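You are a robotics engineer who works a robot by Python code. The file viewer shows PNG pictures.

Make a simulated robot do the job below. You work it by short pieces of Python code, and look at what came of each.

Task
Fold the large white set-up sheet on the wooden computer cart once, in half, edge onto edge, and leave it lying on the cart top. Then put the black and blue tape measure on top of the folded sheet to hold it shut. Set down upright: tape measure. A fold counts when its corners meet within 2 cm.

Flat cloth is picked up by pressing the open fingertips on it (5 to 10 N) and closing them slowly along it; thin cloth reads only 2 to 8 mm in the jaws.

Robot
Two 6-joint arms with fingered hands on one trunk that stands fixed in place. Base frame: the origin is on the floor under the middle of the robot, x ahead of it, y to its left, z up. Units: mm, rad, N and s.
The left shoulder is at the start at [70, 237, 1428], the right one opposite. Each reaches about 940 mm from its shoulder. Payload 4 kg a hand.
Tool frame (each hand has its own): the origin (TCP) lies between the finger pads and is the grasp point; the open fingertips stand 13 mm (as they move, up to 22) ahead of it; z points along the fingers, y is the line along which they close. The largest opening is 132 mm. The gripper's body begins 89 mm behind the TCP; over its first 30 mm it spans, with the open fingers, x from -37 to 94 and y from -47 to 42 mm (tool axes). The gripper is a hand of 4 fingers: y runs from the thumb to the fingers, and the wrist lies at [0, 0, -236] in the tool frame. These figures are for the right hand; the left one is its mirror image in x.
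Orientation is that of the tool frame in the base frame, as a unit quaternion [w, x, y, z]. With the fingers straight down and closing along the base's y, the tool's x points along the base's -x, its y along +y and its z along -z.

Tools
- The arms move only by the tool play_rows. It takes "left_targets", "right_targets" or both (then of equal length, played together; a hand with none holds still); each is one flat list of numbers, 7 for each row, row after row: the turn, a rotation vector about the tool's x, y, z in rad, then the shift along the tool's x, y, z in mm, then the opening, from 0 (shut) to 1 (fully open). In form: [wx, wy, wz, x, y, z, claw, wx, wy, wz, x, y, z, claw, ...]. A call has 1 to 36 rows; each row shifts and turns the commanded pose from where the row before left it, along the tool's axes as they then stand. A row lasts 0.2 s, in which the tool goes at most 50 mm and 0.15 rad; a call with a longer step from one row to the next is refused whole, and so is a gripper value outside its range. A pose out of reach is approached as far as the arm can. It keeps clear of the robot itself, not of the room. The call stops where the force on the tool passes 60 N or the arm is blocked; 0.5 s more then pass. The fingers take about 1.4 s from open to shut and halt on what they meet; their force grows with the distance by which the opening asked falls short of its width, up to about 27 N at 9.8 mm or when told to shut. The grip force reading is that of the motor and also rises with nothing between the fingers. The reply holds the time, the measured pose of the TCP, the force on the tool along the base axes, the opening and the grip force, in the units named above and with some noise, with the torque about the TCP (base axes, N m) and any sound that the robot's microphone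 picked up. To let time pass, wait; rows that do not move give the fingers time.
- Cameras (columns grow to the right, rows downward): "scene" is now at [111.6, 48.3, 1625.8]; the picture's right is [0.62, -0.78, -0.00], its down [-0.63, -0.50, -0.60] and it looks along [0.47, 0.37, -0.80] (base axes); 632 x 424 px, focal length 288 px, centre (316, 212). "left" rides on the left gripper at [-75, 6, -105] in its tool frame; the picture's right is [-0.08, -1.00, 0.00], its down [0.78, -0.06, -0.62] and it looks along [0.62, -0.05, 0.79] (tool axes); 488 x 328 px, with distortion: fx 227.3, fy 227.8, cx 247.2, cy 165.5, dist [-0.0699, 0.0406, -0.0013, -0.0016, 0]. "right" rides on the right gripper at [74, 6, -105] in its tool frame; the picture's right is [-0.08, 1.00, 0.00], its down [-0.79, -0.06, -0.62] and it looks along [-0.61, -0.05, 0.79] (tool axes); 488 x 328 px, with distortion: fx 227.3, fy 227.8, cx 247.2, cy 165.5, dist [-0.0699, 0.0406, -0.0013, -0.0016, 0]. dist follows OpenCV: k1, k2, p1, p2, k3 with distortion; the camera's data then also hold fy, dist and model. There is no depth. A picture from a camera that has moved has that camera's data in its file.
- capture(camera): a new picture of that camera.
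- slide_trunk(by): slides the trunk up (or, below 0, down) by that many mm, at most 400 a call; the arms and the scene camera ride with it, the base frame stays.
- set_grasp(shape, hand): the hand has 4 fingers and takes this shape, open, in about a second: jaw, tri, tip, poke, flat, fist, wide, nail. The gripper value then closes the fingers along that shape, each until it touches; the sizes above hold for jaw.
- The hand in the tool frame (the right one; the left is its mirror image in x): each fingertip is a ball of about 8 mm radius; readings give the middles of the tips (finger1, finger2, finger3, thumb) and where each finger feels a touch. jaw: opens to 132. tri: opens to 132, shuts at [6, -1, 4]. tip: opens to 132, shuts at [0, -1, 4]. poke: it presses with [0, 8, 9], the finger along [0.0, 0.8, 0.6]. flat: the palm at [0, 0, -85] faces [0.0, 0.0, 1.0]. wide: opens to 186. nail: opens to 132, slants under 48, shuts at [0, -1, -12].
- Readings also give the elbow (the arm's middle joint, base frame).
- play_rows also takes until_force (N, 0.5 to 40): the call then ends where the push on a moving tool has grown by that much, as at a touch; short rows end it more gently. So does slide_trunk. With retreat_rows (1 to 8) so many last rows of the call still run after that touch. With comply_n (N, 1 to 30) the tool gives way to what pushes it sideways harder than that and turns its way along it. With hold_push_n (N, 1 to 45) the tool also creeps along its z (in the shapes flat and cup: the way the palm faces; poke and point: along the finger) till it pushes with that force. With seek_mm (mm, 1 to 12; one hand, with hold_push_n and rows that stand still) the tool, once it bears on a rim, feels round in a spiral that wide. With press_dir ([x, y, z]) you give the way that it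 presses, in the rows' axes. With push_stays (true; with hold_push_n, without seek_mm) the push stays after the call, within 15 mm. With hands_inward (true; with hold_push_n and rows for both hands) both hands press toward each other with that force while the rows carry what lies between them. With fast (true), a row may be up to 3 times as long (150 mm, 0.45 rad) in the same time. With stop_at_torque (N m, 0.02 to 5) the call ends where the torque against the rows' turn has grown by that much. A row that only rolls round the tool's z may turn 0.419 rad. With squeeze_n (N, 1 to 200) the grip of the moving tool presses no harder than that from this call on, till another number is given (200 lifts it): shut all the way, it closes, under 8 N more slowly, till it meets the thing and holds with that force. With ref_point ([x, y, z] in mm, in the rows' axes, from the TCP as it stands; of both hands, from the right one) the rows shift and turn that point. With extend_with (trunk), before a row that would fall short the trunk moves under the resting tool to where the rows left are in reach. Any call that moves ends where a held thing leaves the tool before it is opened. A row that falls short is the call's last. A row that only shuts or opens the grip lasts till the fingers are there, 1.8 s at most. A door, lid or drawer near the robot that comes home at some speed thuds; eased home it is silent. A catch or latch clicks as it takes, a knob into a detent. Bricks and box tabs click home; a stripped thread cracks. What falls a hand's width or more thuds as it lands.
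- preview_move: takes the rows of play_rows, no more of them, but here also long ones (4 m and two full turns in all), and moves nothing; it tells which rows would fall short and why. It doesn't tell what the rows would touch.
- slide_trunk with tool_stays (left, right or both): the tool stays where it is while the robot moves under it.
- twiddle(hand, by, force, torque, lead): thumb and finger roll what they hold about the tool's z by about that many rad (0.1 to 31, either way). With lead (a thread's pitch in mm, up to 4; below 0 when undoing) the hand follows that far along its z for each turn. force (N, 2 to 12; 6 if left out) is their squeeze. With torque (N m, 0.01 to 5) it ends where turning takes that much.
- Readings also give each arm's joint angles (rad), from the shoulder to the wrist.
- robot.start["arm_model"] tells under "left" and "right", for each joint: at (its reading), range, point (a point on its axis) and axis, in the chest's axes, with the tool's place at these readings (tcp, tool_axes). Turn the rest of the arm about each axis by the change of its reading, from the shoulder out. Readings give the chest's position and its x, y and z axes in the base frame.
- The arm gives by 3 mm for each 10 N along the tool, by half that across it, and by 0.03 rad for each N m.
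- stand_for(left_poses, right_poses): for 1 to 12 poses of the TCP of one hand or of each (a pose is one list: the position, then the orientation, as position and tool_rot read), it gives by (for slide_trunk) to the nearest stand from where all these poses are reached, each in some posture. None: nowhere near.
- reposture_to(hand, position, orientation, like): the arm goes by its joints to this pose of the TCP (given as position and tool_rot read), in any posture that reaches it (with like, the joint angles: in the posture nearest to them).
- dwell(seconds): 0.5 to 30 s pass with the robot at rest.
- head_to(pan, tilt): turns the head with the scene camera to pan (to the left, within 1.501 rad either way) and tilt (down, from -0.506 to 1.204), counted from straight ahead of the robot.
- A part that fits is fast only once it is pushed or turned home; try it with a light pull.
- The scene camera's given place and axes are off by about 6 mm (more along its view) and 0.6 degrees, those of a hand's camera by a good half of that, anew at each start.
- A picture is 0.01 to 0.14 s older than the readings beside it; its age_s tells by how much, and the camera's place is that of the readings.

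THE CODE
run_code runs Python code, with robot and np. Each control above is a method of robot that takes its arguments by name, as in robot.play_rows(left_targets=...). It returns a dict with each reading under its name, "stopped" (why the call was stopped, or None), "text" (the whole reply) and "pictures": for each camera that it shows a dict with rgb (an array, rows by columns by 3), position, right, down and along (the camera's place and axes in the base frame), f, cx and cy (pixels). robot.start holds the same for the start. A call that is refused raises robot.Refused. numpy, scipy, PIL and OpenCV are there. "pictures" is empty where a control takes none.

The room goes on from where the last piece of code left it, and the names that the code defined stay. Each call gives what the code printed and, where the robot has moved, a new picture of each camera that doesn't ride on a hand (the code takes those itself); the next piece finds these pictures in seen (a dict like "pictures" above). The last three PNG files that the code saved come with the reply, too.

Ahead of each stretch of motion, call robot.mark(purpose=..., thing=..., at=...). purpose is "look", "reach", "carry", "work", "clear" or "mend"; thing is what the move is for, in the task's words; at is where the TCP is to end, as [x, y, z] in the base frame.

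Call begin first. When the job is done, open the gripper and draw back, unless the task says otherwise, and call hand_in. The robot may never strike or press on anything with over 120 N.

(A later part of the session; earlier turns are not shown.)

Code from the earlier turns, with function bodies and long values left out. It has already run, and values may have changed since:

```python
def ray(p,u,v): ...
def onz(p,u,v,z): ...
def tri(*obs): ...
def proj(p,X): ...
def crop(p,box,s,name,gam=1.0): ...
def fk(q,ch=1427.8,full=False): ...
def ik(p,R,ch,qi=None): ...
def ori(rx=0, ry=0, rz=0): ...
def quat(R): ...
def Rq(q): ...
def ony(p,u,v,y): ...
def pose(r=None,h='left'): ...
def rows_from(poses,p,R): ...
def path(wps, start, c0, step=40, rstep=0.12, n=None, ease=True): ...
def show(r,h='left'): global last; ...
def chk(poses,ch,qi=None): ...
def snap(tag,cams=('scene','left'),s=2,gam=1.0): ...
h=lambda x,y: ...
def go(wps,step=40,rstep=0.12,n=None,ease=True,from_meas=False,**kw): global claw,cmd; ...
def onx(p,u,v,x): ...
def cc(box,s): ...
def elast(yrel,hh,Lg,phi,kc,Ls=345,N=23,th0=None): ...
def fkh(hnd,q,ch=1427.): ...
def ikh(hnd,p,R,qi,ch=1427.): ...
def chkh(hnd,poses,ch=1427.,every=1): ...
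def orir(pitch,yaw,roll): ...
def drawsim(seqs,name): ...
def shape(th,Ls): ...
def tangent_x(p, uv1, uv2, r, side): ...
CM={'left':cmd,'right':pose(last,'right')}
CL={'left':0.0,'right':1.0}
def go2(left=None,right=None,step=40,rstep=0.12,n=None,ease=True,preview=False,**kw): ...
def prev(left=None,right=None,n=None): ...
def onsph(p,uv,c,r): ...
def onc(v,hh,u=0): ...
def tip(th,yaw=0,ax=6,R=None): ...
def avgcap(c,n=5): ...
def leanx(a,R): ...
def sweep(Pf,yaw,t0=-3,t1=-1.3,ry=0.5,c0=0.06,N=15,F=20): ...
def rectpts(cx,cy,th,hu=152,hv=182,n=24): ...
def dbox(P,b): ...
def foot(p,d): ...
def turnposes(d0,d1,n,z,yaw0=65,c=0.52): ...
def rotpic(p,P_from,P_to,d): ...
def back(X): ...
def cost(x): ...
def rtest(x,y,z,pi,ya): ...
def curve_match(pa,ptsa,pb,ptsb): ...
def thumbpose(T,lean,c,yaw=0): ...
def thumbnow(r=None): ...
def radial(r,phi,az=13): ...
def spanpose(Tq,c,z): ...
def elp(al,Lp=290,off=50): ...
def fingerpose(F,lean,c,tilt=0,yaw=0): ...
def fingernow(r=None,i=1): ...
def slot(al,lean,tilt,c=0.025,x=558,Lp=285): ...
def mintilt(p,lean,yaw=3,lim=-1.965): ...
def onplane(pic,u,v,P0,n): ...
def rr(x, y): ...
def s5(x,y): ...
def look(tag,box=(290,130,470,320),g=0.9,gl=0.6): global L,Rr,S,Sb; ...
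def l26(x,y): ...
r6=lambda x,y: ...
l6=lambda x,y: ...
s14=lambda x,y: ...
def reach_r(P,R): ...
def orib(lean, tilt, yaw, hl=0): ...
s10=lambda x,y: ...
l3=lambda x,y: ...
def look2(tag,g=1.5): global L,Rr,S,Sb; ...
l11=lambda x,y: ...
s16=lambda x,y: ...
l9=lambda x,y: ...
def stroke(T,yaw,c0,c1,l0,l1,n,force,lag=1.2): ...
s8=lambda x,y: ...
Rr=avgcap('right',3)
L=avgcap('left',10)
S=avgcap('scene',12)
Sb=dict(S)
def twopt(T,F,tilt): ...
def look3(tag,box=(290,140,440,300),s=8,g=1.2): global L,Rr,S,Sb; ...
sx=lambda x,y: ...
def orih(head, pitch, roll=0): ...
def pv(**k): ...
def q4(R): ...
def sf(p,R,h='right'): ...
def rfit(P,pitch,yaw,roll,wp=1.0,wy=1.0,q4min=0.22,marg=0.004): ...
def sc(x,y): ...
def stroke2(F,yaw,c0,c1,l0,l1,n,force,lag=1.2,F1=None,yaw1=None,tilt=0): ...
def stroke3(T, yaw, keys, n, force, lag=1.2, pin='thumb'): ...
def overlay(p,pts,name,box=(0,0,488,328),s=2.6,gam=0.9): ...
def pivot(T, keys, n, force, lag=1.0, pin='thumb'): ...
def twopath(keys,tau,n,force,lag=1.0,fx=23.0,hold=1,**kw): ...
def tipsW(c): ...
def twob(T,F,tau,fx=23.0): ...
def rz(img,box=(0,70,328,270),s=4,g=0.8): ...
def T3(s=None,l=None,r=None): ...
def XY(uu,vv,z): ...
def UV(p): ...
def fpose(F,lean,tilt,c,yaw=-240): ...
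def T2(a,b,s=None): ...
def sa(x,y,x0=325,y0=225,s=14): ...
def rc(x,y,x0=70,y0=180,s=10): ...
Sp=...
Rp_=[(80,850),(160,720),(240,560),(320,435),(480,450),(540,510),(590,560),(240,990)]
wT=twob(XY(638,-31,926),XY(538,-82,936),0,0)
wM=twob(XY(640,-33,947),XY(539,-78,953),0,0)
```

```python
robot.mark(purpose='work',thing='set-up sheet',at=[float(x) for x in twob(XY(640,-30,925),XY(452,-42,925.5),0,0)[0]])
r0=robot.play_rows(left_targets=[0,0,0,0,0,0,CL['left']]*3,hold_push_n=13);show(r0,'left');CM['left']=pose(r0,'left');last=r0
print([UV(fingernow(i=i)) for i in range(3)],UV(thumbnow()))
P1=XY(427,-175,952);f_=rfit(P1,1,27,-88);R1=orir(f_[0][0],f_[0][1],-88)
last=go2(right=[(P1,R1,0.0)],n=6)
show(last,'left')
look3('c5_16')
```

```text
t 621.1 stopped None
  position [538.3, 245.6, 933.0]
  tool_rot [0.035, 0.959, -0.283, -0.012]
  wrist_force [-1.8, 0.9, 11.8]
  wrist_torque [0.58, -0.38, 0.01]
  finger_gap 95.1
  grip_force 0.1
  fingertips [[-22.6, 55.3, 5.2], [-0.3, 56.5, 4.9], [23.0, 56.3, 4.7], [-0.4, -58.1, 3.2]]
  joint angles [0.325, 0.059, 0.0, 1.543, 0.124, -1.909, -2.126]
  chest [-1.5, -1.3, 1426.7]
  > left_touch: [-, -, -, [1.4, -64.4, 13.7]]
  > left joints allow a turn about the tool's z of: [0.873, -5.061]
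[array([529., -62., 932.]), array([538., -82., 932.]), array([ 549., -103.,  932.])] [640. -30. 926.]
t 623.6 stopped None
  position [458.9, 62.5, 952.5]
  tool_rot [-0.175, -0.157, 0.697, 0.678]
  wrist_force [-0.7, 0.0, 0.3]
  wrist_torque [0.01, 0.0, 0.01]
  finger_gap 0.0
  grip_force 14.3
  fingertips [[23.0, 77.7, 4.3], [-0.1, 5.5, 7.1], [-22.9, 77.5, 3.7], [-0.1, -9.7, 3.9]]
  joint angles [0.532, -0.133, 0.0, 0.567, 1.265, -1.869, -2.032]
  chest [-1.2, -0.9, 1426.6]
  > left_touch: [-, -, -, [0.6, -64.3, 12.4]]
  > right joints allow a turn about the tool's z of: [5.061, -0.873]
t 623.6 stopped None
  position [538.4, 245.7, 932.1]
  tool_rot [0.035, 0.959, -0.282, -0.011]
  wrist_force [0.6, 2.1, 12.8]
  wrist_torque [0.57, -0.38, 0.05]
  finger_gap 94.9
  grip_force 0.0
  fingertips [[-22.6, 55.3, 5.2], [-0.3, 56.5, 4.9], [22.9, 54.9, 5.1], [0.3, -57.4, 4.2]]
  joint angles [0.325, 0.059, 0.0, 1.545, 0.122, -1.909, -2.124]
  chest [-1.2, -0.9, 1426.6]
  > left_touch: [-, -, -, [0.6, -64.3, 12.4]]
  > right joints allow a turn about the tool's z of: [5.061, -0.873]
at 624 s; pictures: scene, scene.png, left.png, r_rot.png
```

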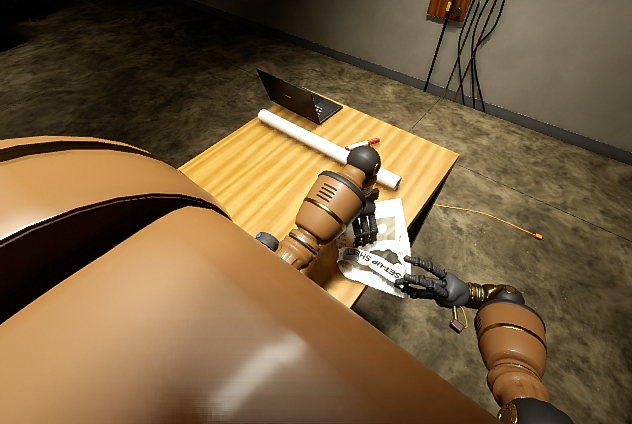

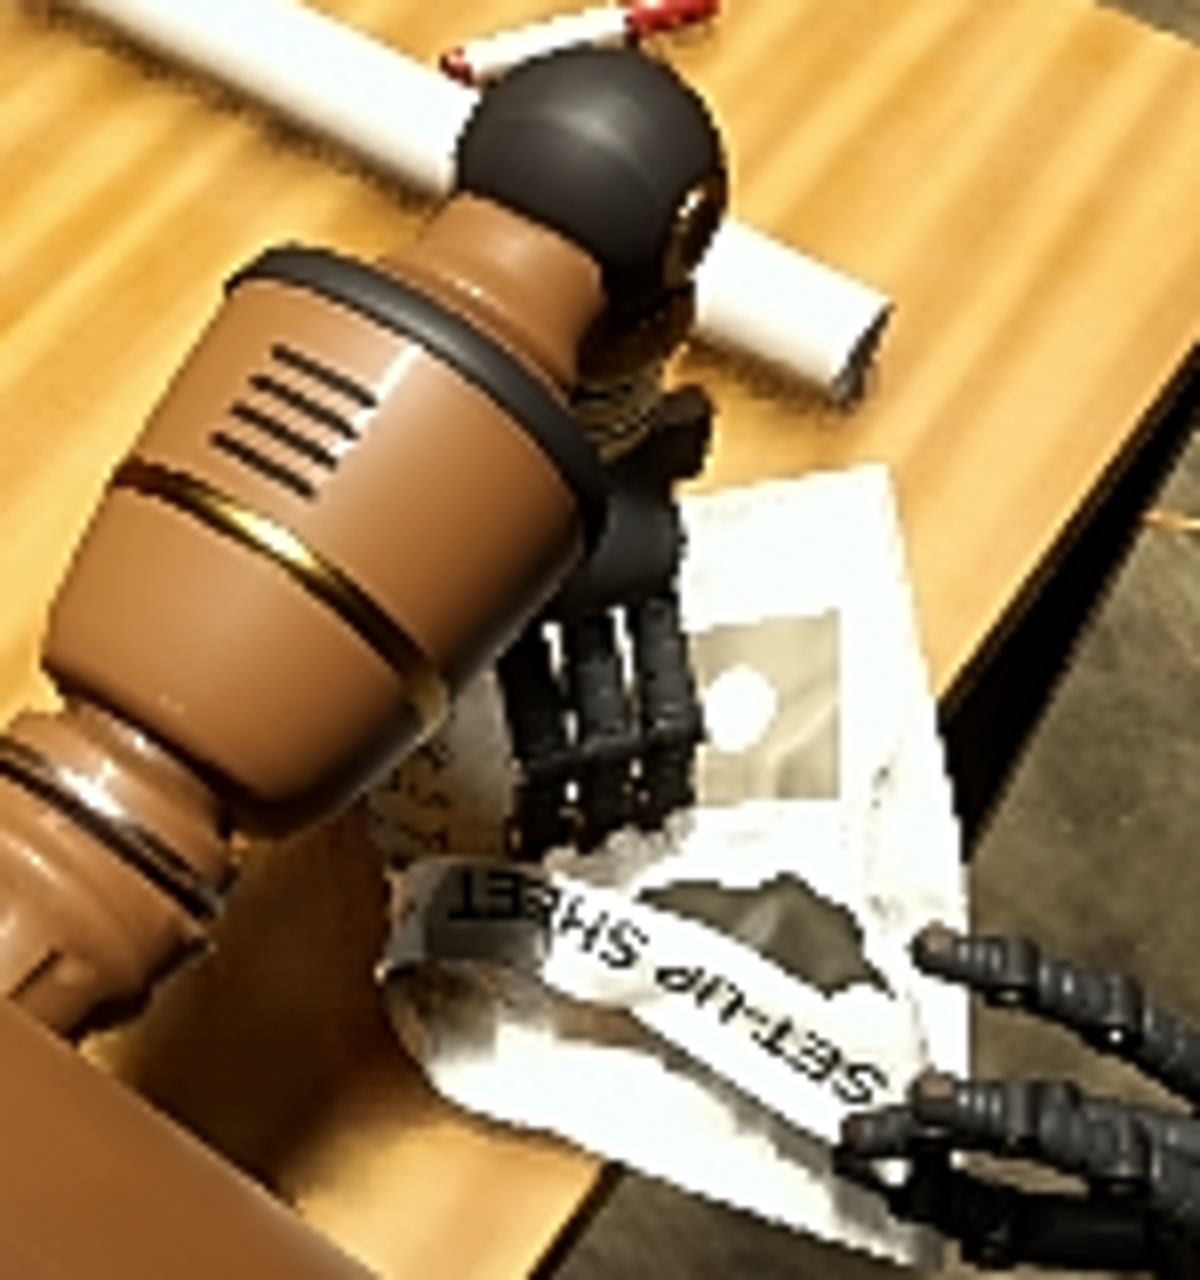

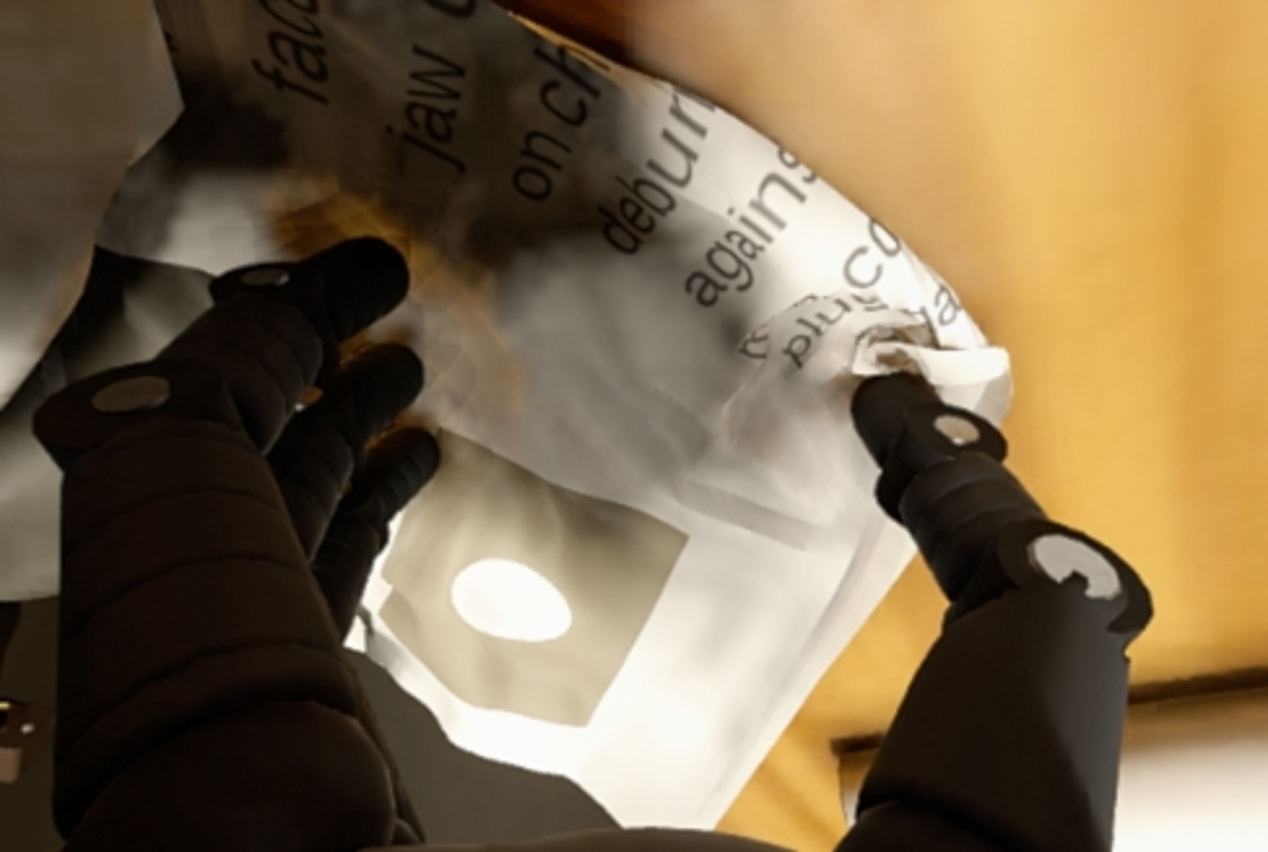

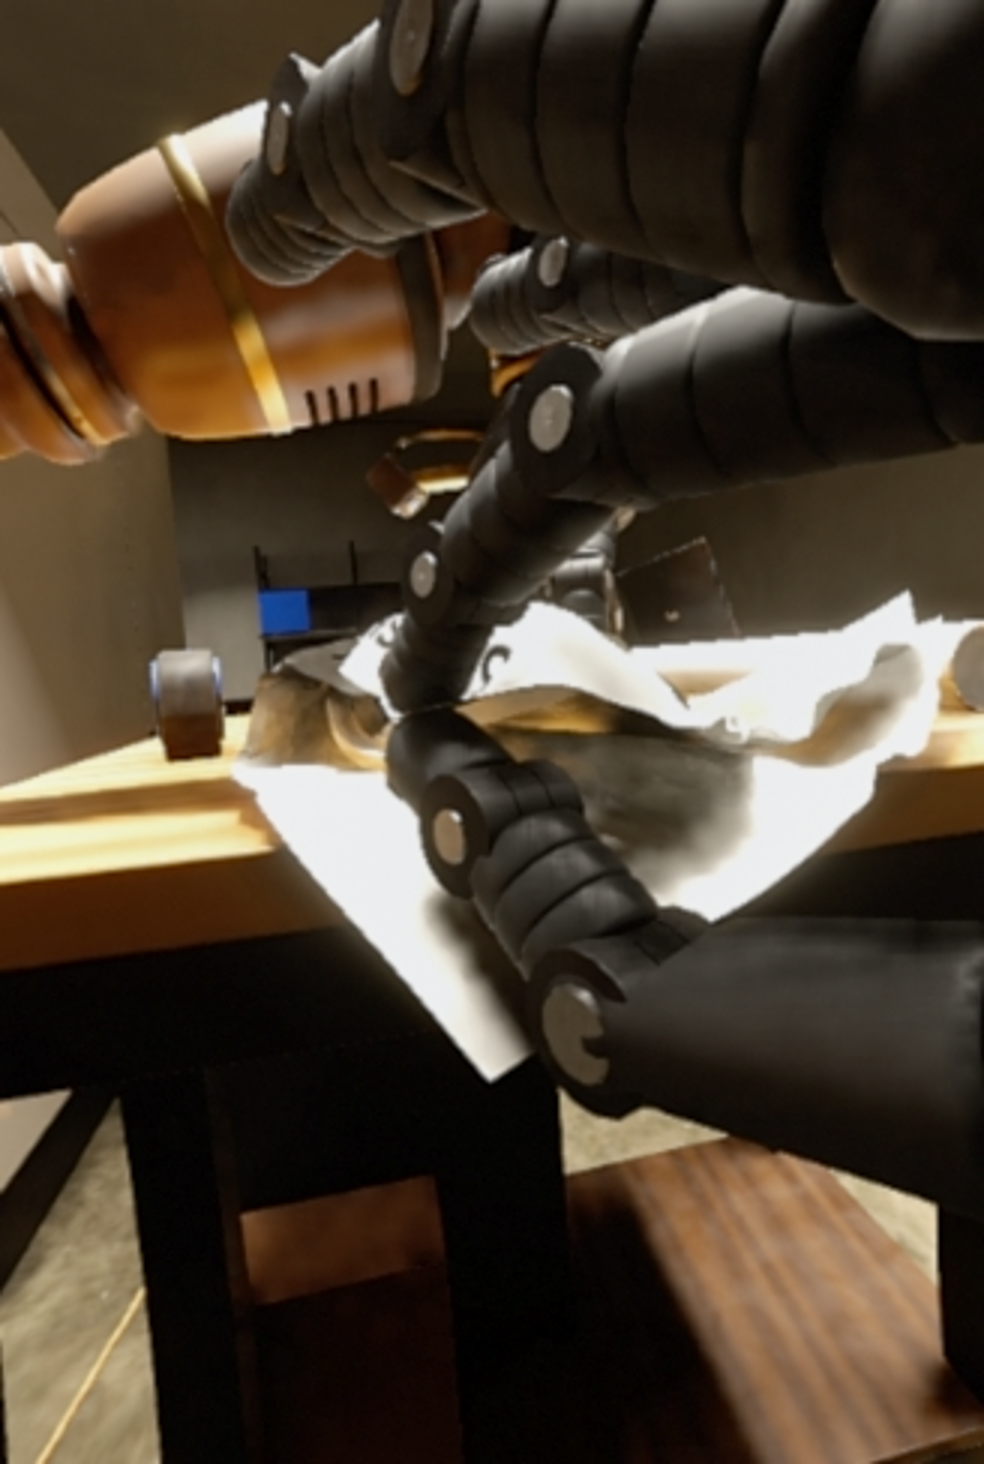

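```python
CM['left']=pose(last,'left')
T0=thumbnow();F0=fingernow(i=1);print(UV(T0),UV(F0))
T0[2]=925.3
keys=[(T0,F0),(T0,XY(510,-74,935)),(T0,XY(482,-60,936))]
last=twopath(keys,0,11,12,fx=0)
print([UV(fingernow(i=i)) for i in range(3)],UV(thumbnow()));show(last,'right')
look3('c5_17')
```

```text
[640. -31. 924.] [539. -82. 931.]
t 627.5 stopped None
  position [508.9, 240.2, 933.5]
  tool_rot [0.034, 0.909, -0.415, -0.009]
  wrist_force [1.6, -3.4, 12.8]
  wrist_torque [0.51, -0.56, 0.24]
  finger_gap 141.3
  grip_force 0.1
  fingertips [[-22.6, 78.8, 2.6], [-0.2, 81.4, 1.5], [23.3, 80.3, 2.8], [0.0, -71.8, 3.6]]
  joint angles [0.246, 0.045, 0.0, 1.653, 0.105, -1.946, -2.403]
  chest [-1.4, -1.5, 1426.6]
  > left joints allow a turn about the tool's z of: [0.524, -5.411]
[array([479., -39., 936.]), array([481., -62., 938.]), array([486., -85., 937.])] [631. -33. 925.]
t 627.5 stopped None
  position [458.1, 62.1, 951.7]
  tool_rot [-0.175, -0.157, 0.697, 0.678]
  wrist_force [-0.3, 1.5, -0.5]
  wrist_torque [0.0, 0.03, 0.05]
  finger_gap 0.0
  grip_force 13.8
  fingertips [[23.0, 77.7, 4.3], [-0.1, 5.5, 7.1], [-22.9, 77.5, 3.7], [-0.1, -9.7, 3.9]]
  joint angles [0.529, -0.134, 0.0, 0.572, 1.265, -1.871, -2.03]
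  chest [-1.4, -1.5, 1426.6]
  > left joints allow a turn about the tool's z of: [0.524, -5.411]
at 629 s; pictures: scene, scene.png, left.png, r_rot.png
```

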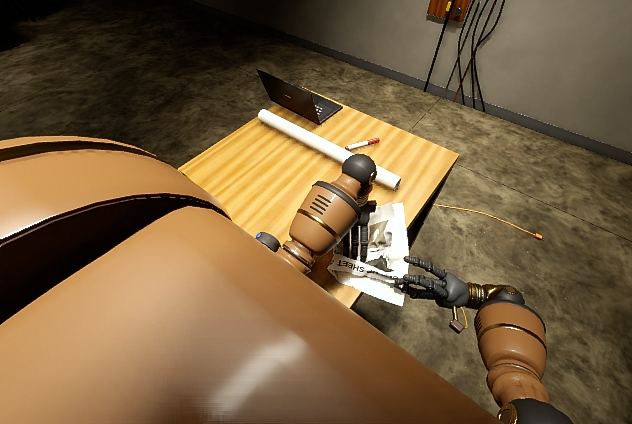

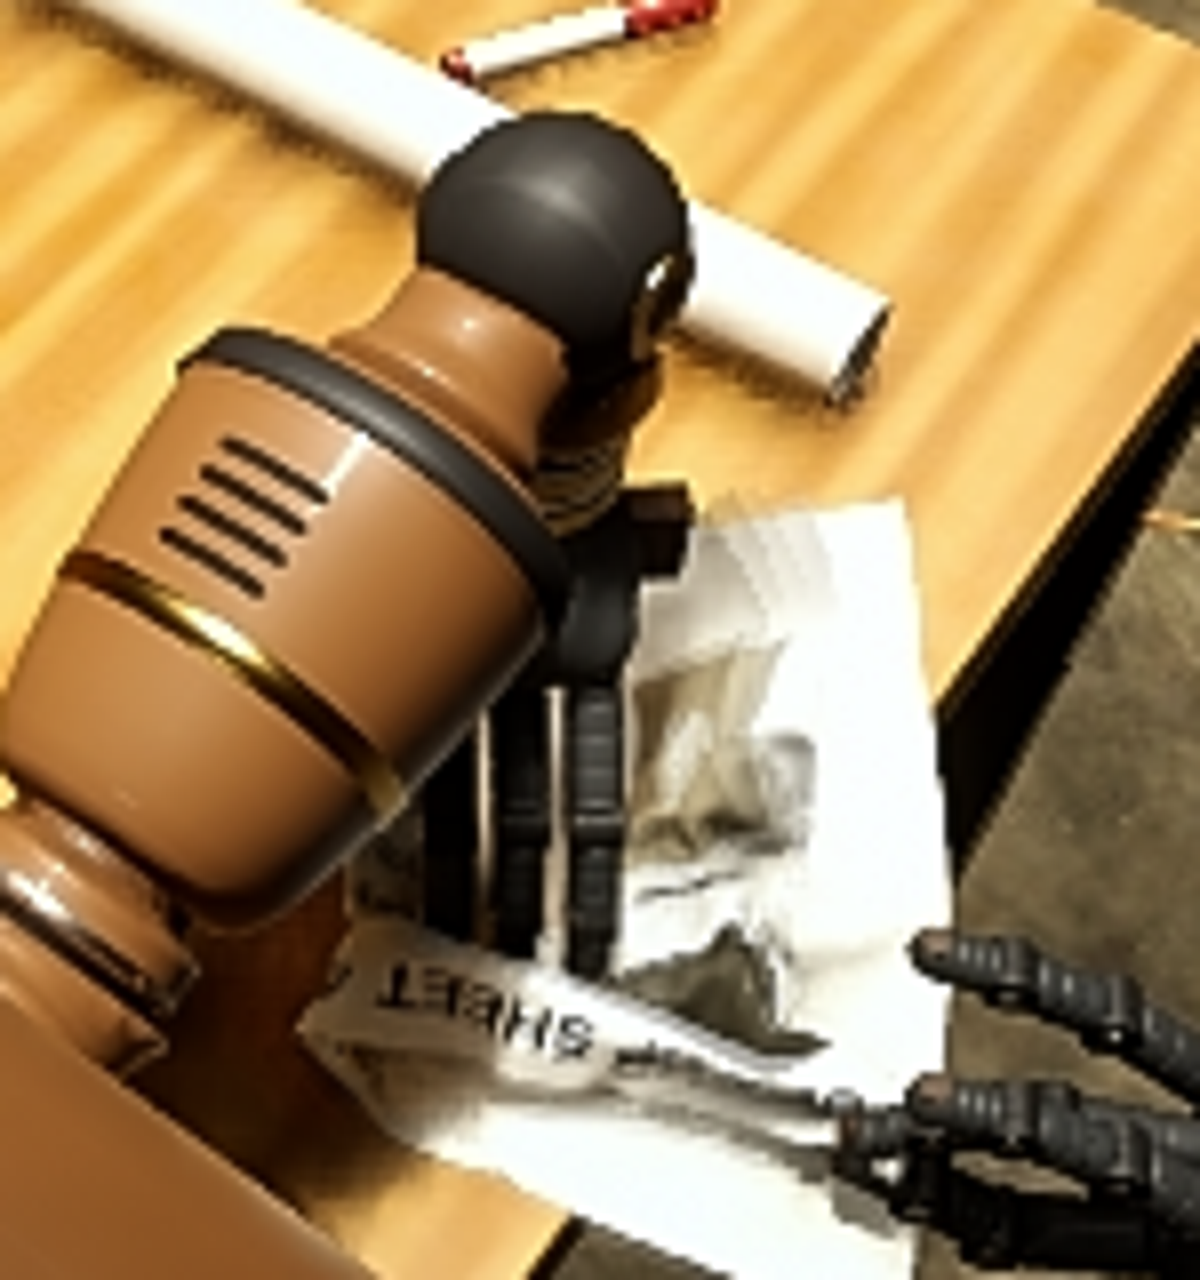

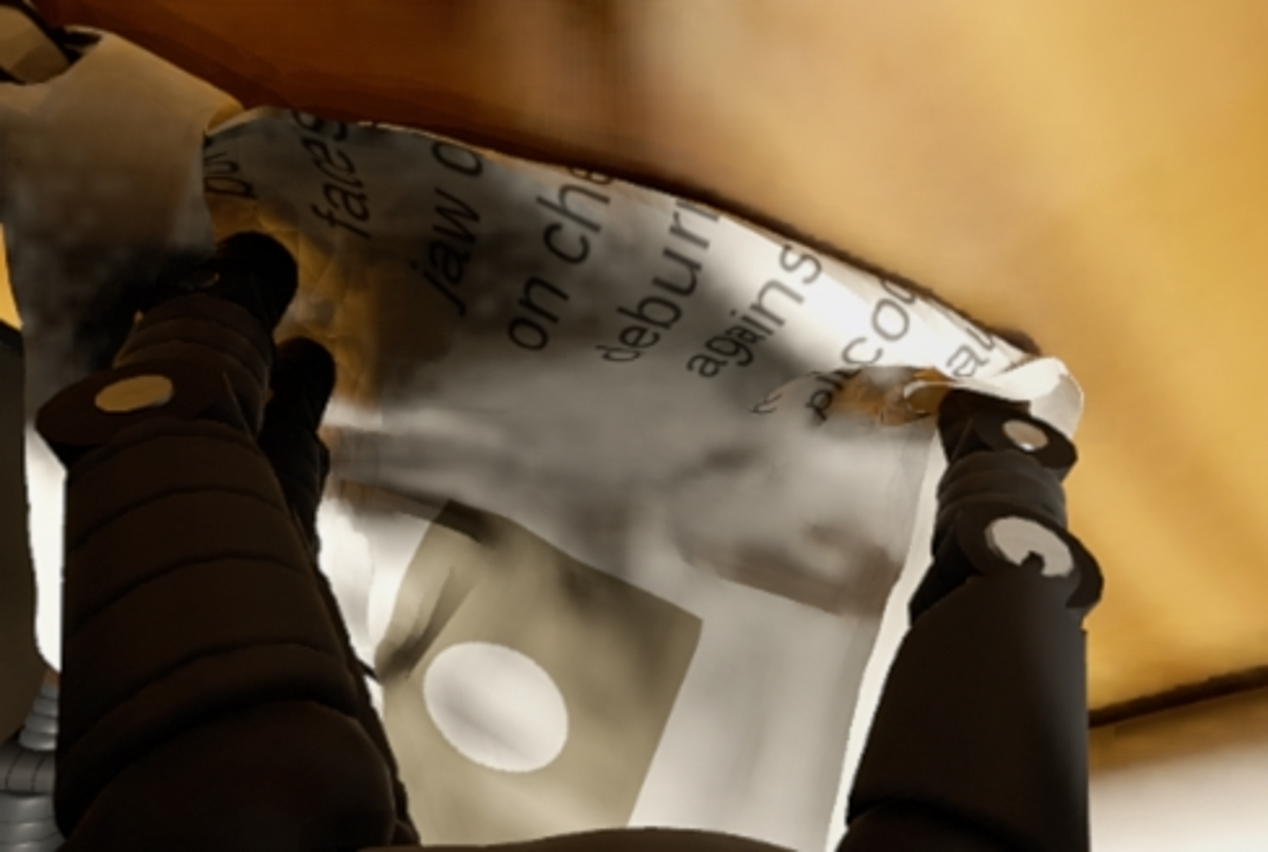

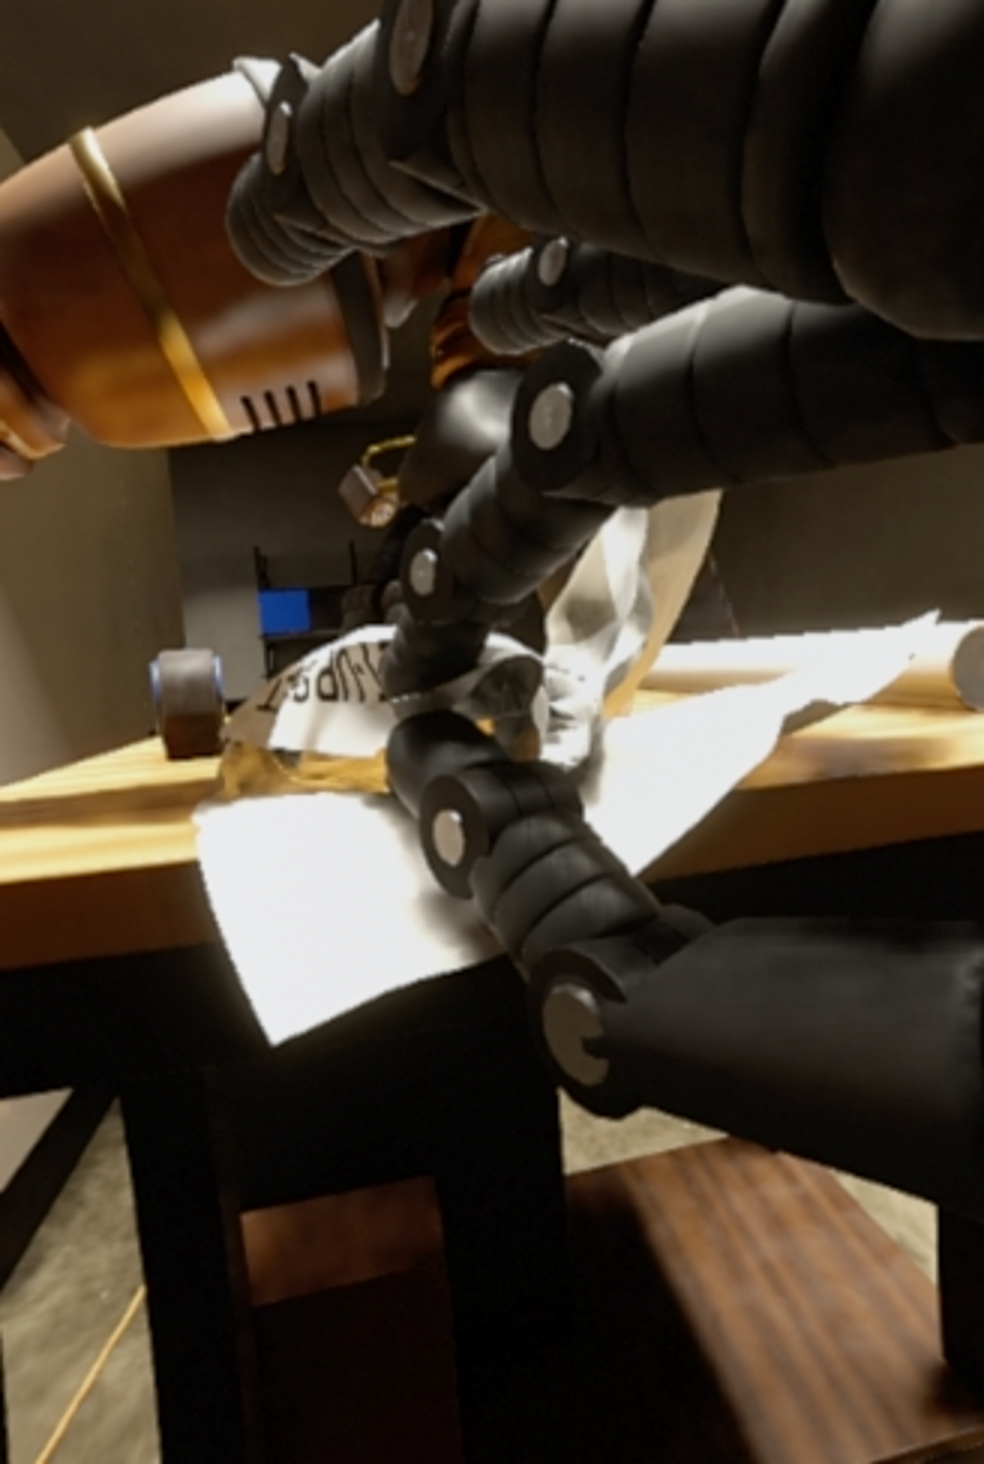

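```python
crop(S,(315,190,425,315),11,'a.png',0.8)
def sa2(x,y): return sa(x,y,315,190,11)
```

```text
at 629 s; pictures: a.png
```

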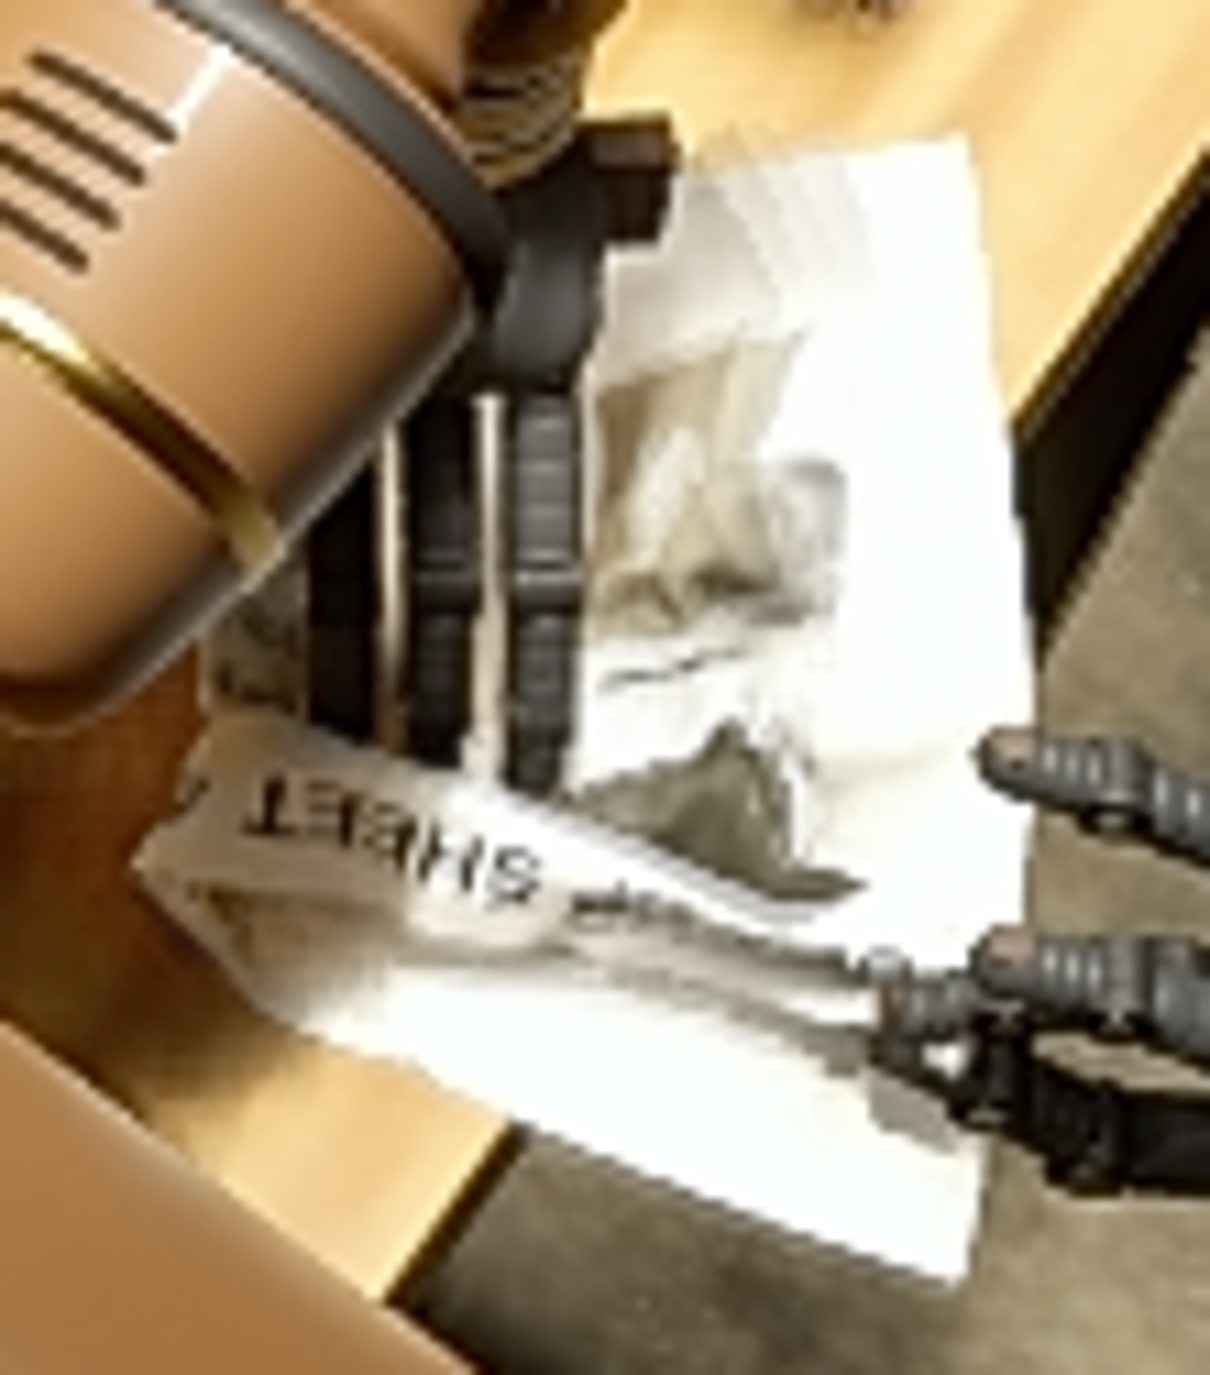

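```python
def TS(s,r=None,l=None):
    o=[(Sb,*sa2(*s))]
    if l:o.append((L,*l26(*l)))
    if r:o.append((Rr,*rr(*r)))
    X,e=tri(*o);return X.round(0),UV(X),np.round(e,1)
print('Bnear',TS((960,1285),(275,1046)))
print('Bfar',TS((965,135),(940,612)))
print('apex',TS((133,868),(222,738)))
print('base',TS((270,1025),(195,810)))
print('k2',TS((410,935),(268,747)))
print('pinch',UV(pose(last,'right')[0]))
```

```text
Bnear (array([423.,  28., 912.]), array([ 381., -188.,  912.]), array([1.9, 1.9]))
Bfar (array([676., 175., 970.]), array([ 674., -186.,  970.]), array([1.7, 1.7]))
apex (array([380., 229., 940.]), array([443.,   9., 940.]), array([0.3, 0.3]))
base (array([376., 186., 919.]), array([419., -28., 919.]), array([0.1, 0.1]))
k2 (array([406., 169., 940.]), array([436., -57., 940.]), array([0.3, 0.3]))
pinch [ 428. -175.  952.]
at 629 s; pictures: none, as the robot has not moved
```

```python
P1=XY(393,-172,948);f_=rfit(P1,1,27,-88);print(P1,f_);R1=orir(f_[0][0],f_[0][1],-88)
print(pv(right=[(P1,R1,0.0)]))
robot.mark(purpose='work',thing='set-up sheet',at=[float(x) for x in P1])
last=go2(right=[(P1,R1,0.0)],n=7)
show(last,'left')
look3('c5_18',box=(290,160,440,320))
def sb(x,y): return sa(x,y,290,160,8)
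```

```text
[426.34  47.55 948.  ] (array([ 1., 27.]), array([ 0.38, -0.12,  0.  ,  0.81,  1.29, -1.92, -1.95]), np.float64(0.0), array([0., 0., 0., 0.]))
OK
t 631.3 stopped None
  position [425.9, 46.3, 949.3]
  tool_rot [-0.175, -0.157, 0.697, 0.678]
  wrist_force [0.3, 3.3, 0.4]
  wrist_torque [0.03, 0.0, 0.03]
  finger_gap 0.0
  grip_force 14.4
  fingertips [[23.0, 77.7, 4.3], [0.4, 6.5, 7.2], [-22.9, 77.5, 3.7], [-0.1, -9.7, 3.9]]
  joint angles [0.374, -0.119, 0.0, 0.82, 1.286, -1.92, -1.944]
  chest [-1.2, -1.2, 1426.6]
  > left_touch: [-, -, -, [0.1, -78.8, 11.8]]
  > right joints allow a turn about the tool's z of: [4.887, -1.047]
t 631.3 stopped None
  position [508.1, 240.3, 931.1]
  tool_rot [0.035, 0.909, -0.415, -0.012]
  wrist_force [-0.3, -3.0, 11.7]
  wrist_torque [0.47, -0.49, 0.22]
  finger_gap 137.1
  grip_force 0.2
  fingertips [[-23.7, 76.6, 4.4], [0.1, 74.5, 5.3], [22.9, 81.4, 1.3], [-0.2, -78.0, 2.5]]
  joint angles [0.246, 0.045, 0.0, 1.651, 0.105, -1.948, -2.405]
  chest [-1.2, -1.2, 1426.6]
  > left_touch: [-, -, -, [0.1, -78.8, 11.8]]
  > right joints allow a turn about the tool's z of: [4.887, -1.047]
at 631 s; pictures: scene, scene.png, left.png, r_rot.png
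```

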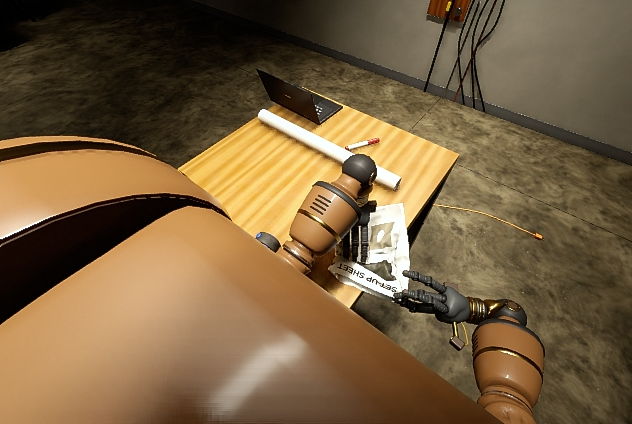

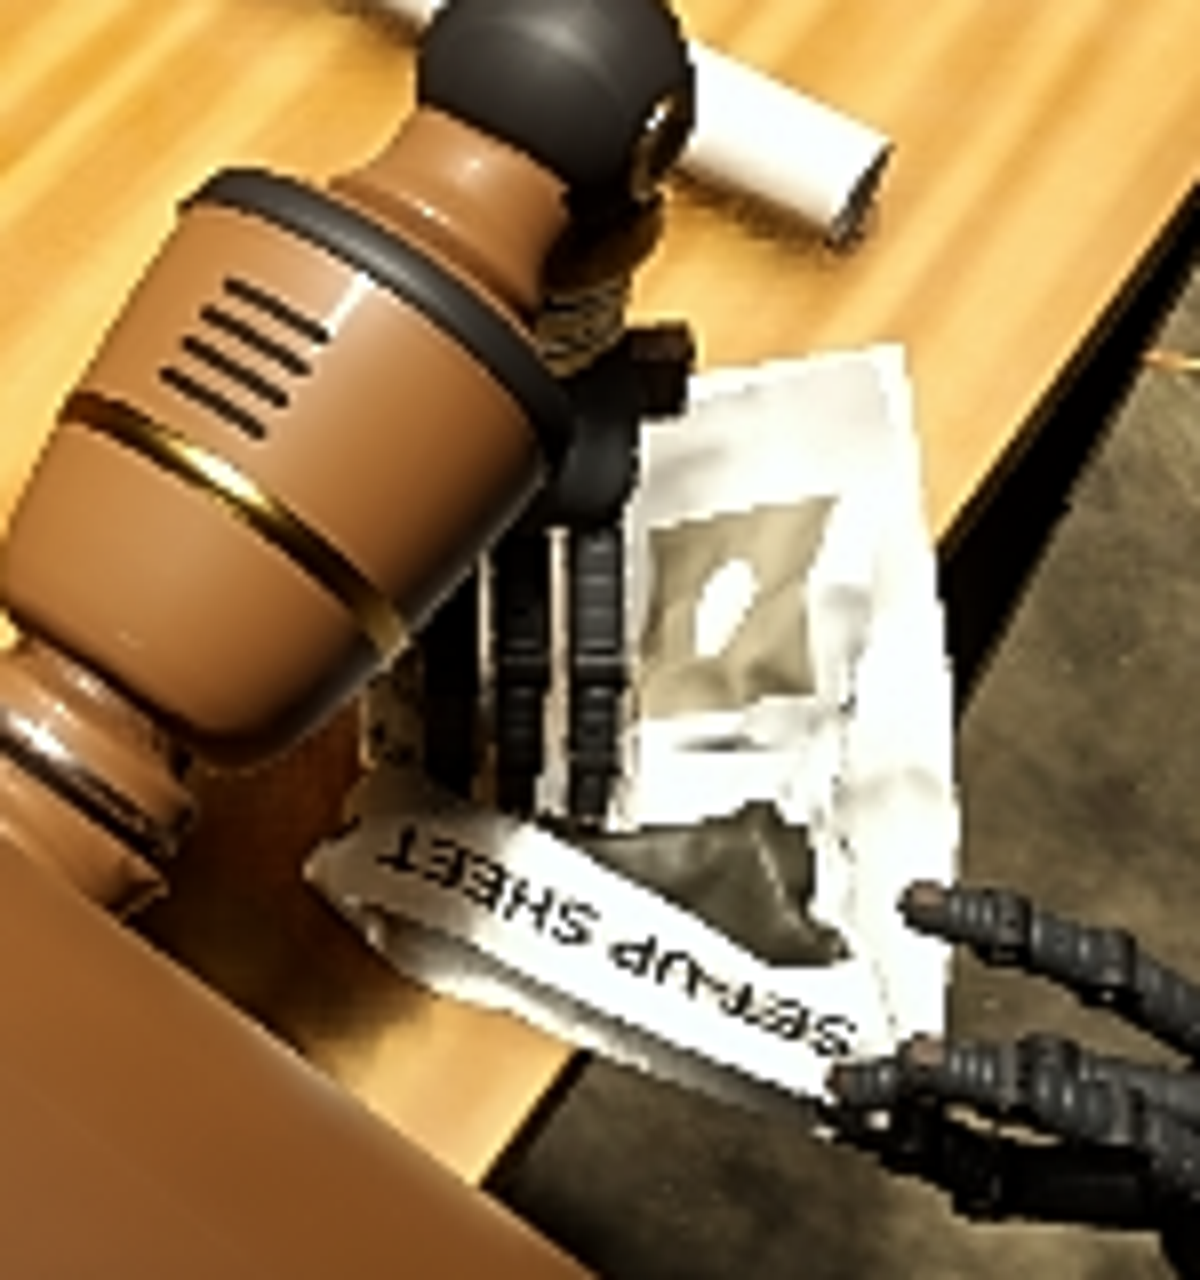

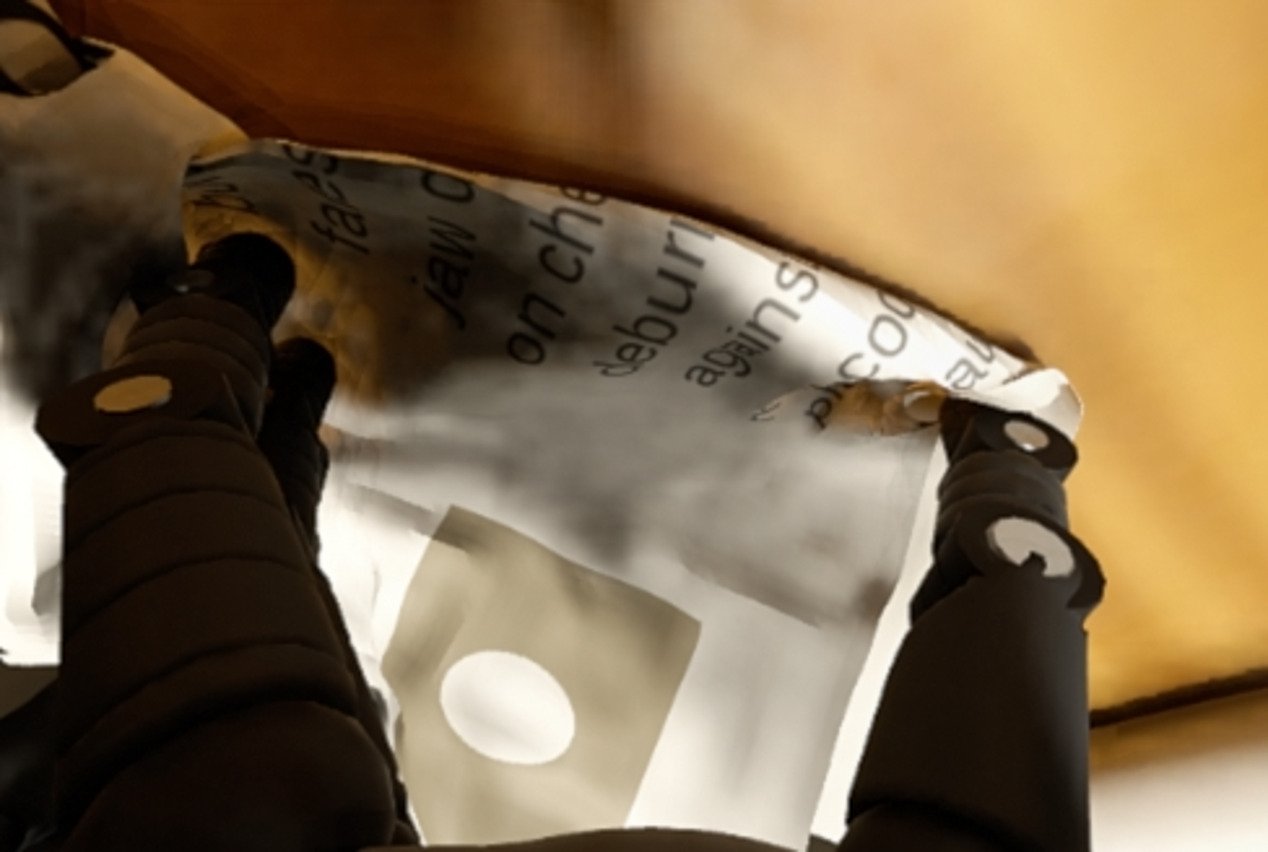

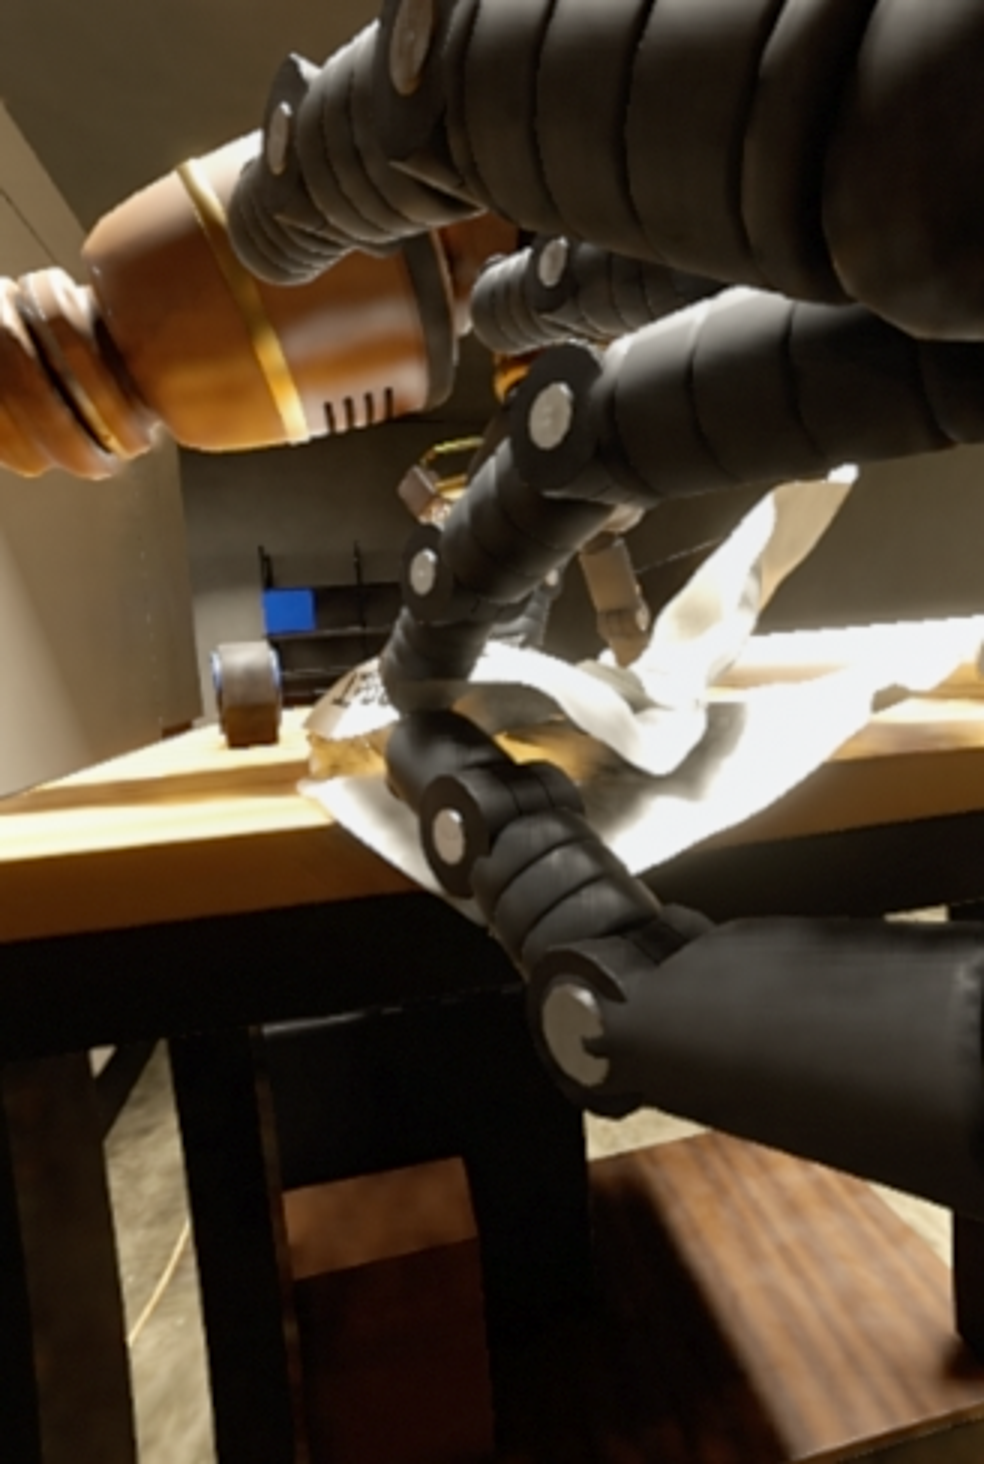

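```python
for nm,p in dict(pu=(228,200),f=(338,245),j=(440,310),o=(525,355),d=(612,372),a=(700,380),fb=(320,148),jb=(450,168),ob=(580,193),ab=(810,255)).items():
    print(nm,[UV(onz(L,*l26(*p),z))[:2] for z in (920,935)])
CM['left']=pose(last,'left')
W=[fpose(XY(490,-58,953),0,0,0.76,-232),fpose(XY(522,-36,952),0,4,0.8,-238)]
print(pv(left=W))
robot.mark(purpose='reach',thing='set-up sheet',at=[float(x) for x in W[-1][0]])
last=go2(left=W,n=8)
print([UV(fingernow(i=i)) for i in range(3)],UV(thumbnow()))
look3('c5_19',box=(290,160,440,320))
```

```text
pu [array([466., -32.]), array([477., -24.])]
f [array([489., -35.]), array([496., -27.])]
j [array([511., -44.]), array([516., -34.])]
o [array([531., -50.]), array([533., -39.])]
d [array([552., -48.]), array([551., -38.])]
a [array([572., -44.]), array([569., -34.])]
fb [array([486., -16.]), array([494., -10.])]
jb [array([511., -12.]), array([516.,  -7.])]
ob [array([536., -10.]), array([538.,  -5.])]
ab [array([583.,  -9.]), array([579.,  -4.])]
OK
t 633.4 stopped None
  position [540.8, 271.3, 952.2]
  tool_rot [-0.001, 0.876, -0.482, 0.025]
  wrist_force [-1.0, -10.1, 0.3]
  wrist_torque [-0.05, 0.09, 0.68]
  finger_gap 148.8
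  grip_force 0.0
  fingertips [[-23.6, 84.5, -0.9], [-0.1, 81.8, 1.6], [22.9, 81.4, 1.3], [0.5, -81.7, 0.7]]
  joint angles [0.284, 0.11, 0.0, 1.662, 0.136, -1.899, -2.557]
  chest [0.2, -0.3, 1426.8]
  > left joints allow a turn about the tool's z of: [0.349, -5.585]
[array([519., -15., 950.]), array([522., -39., 948.]), array([524., -62., 950.])] [686. -33. 954.]
at 639 s; pictures: scene, scene.png, left.png, r_rot.png
```

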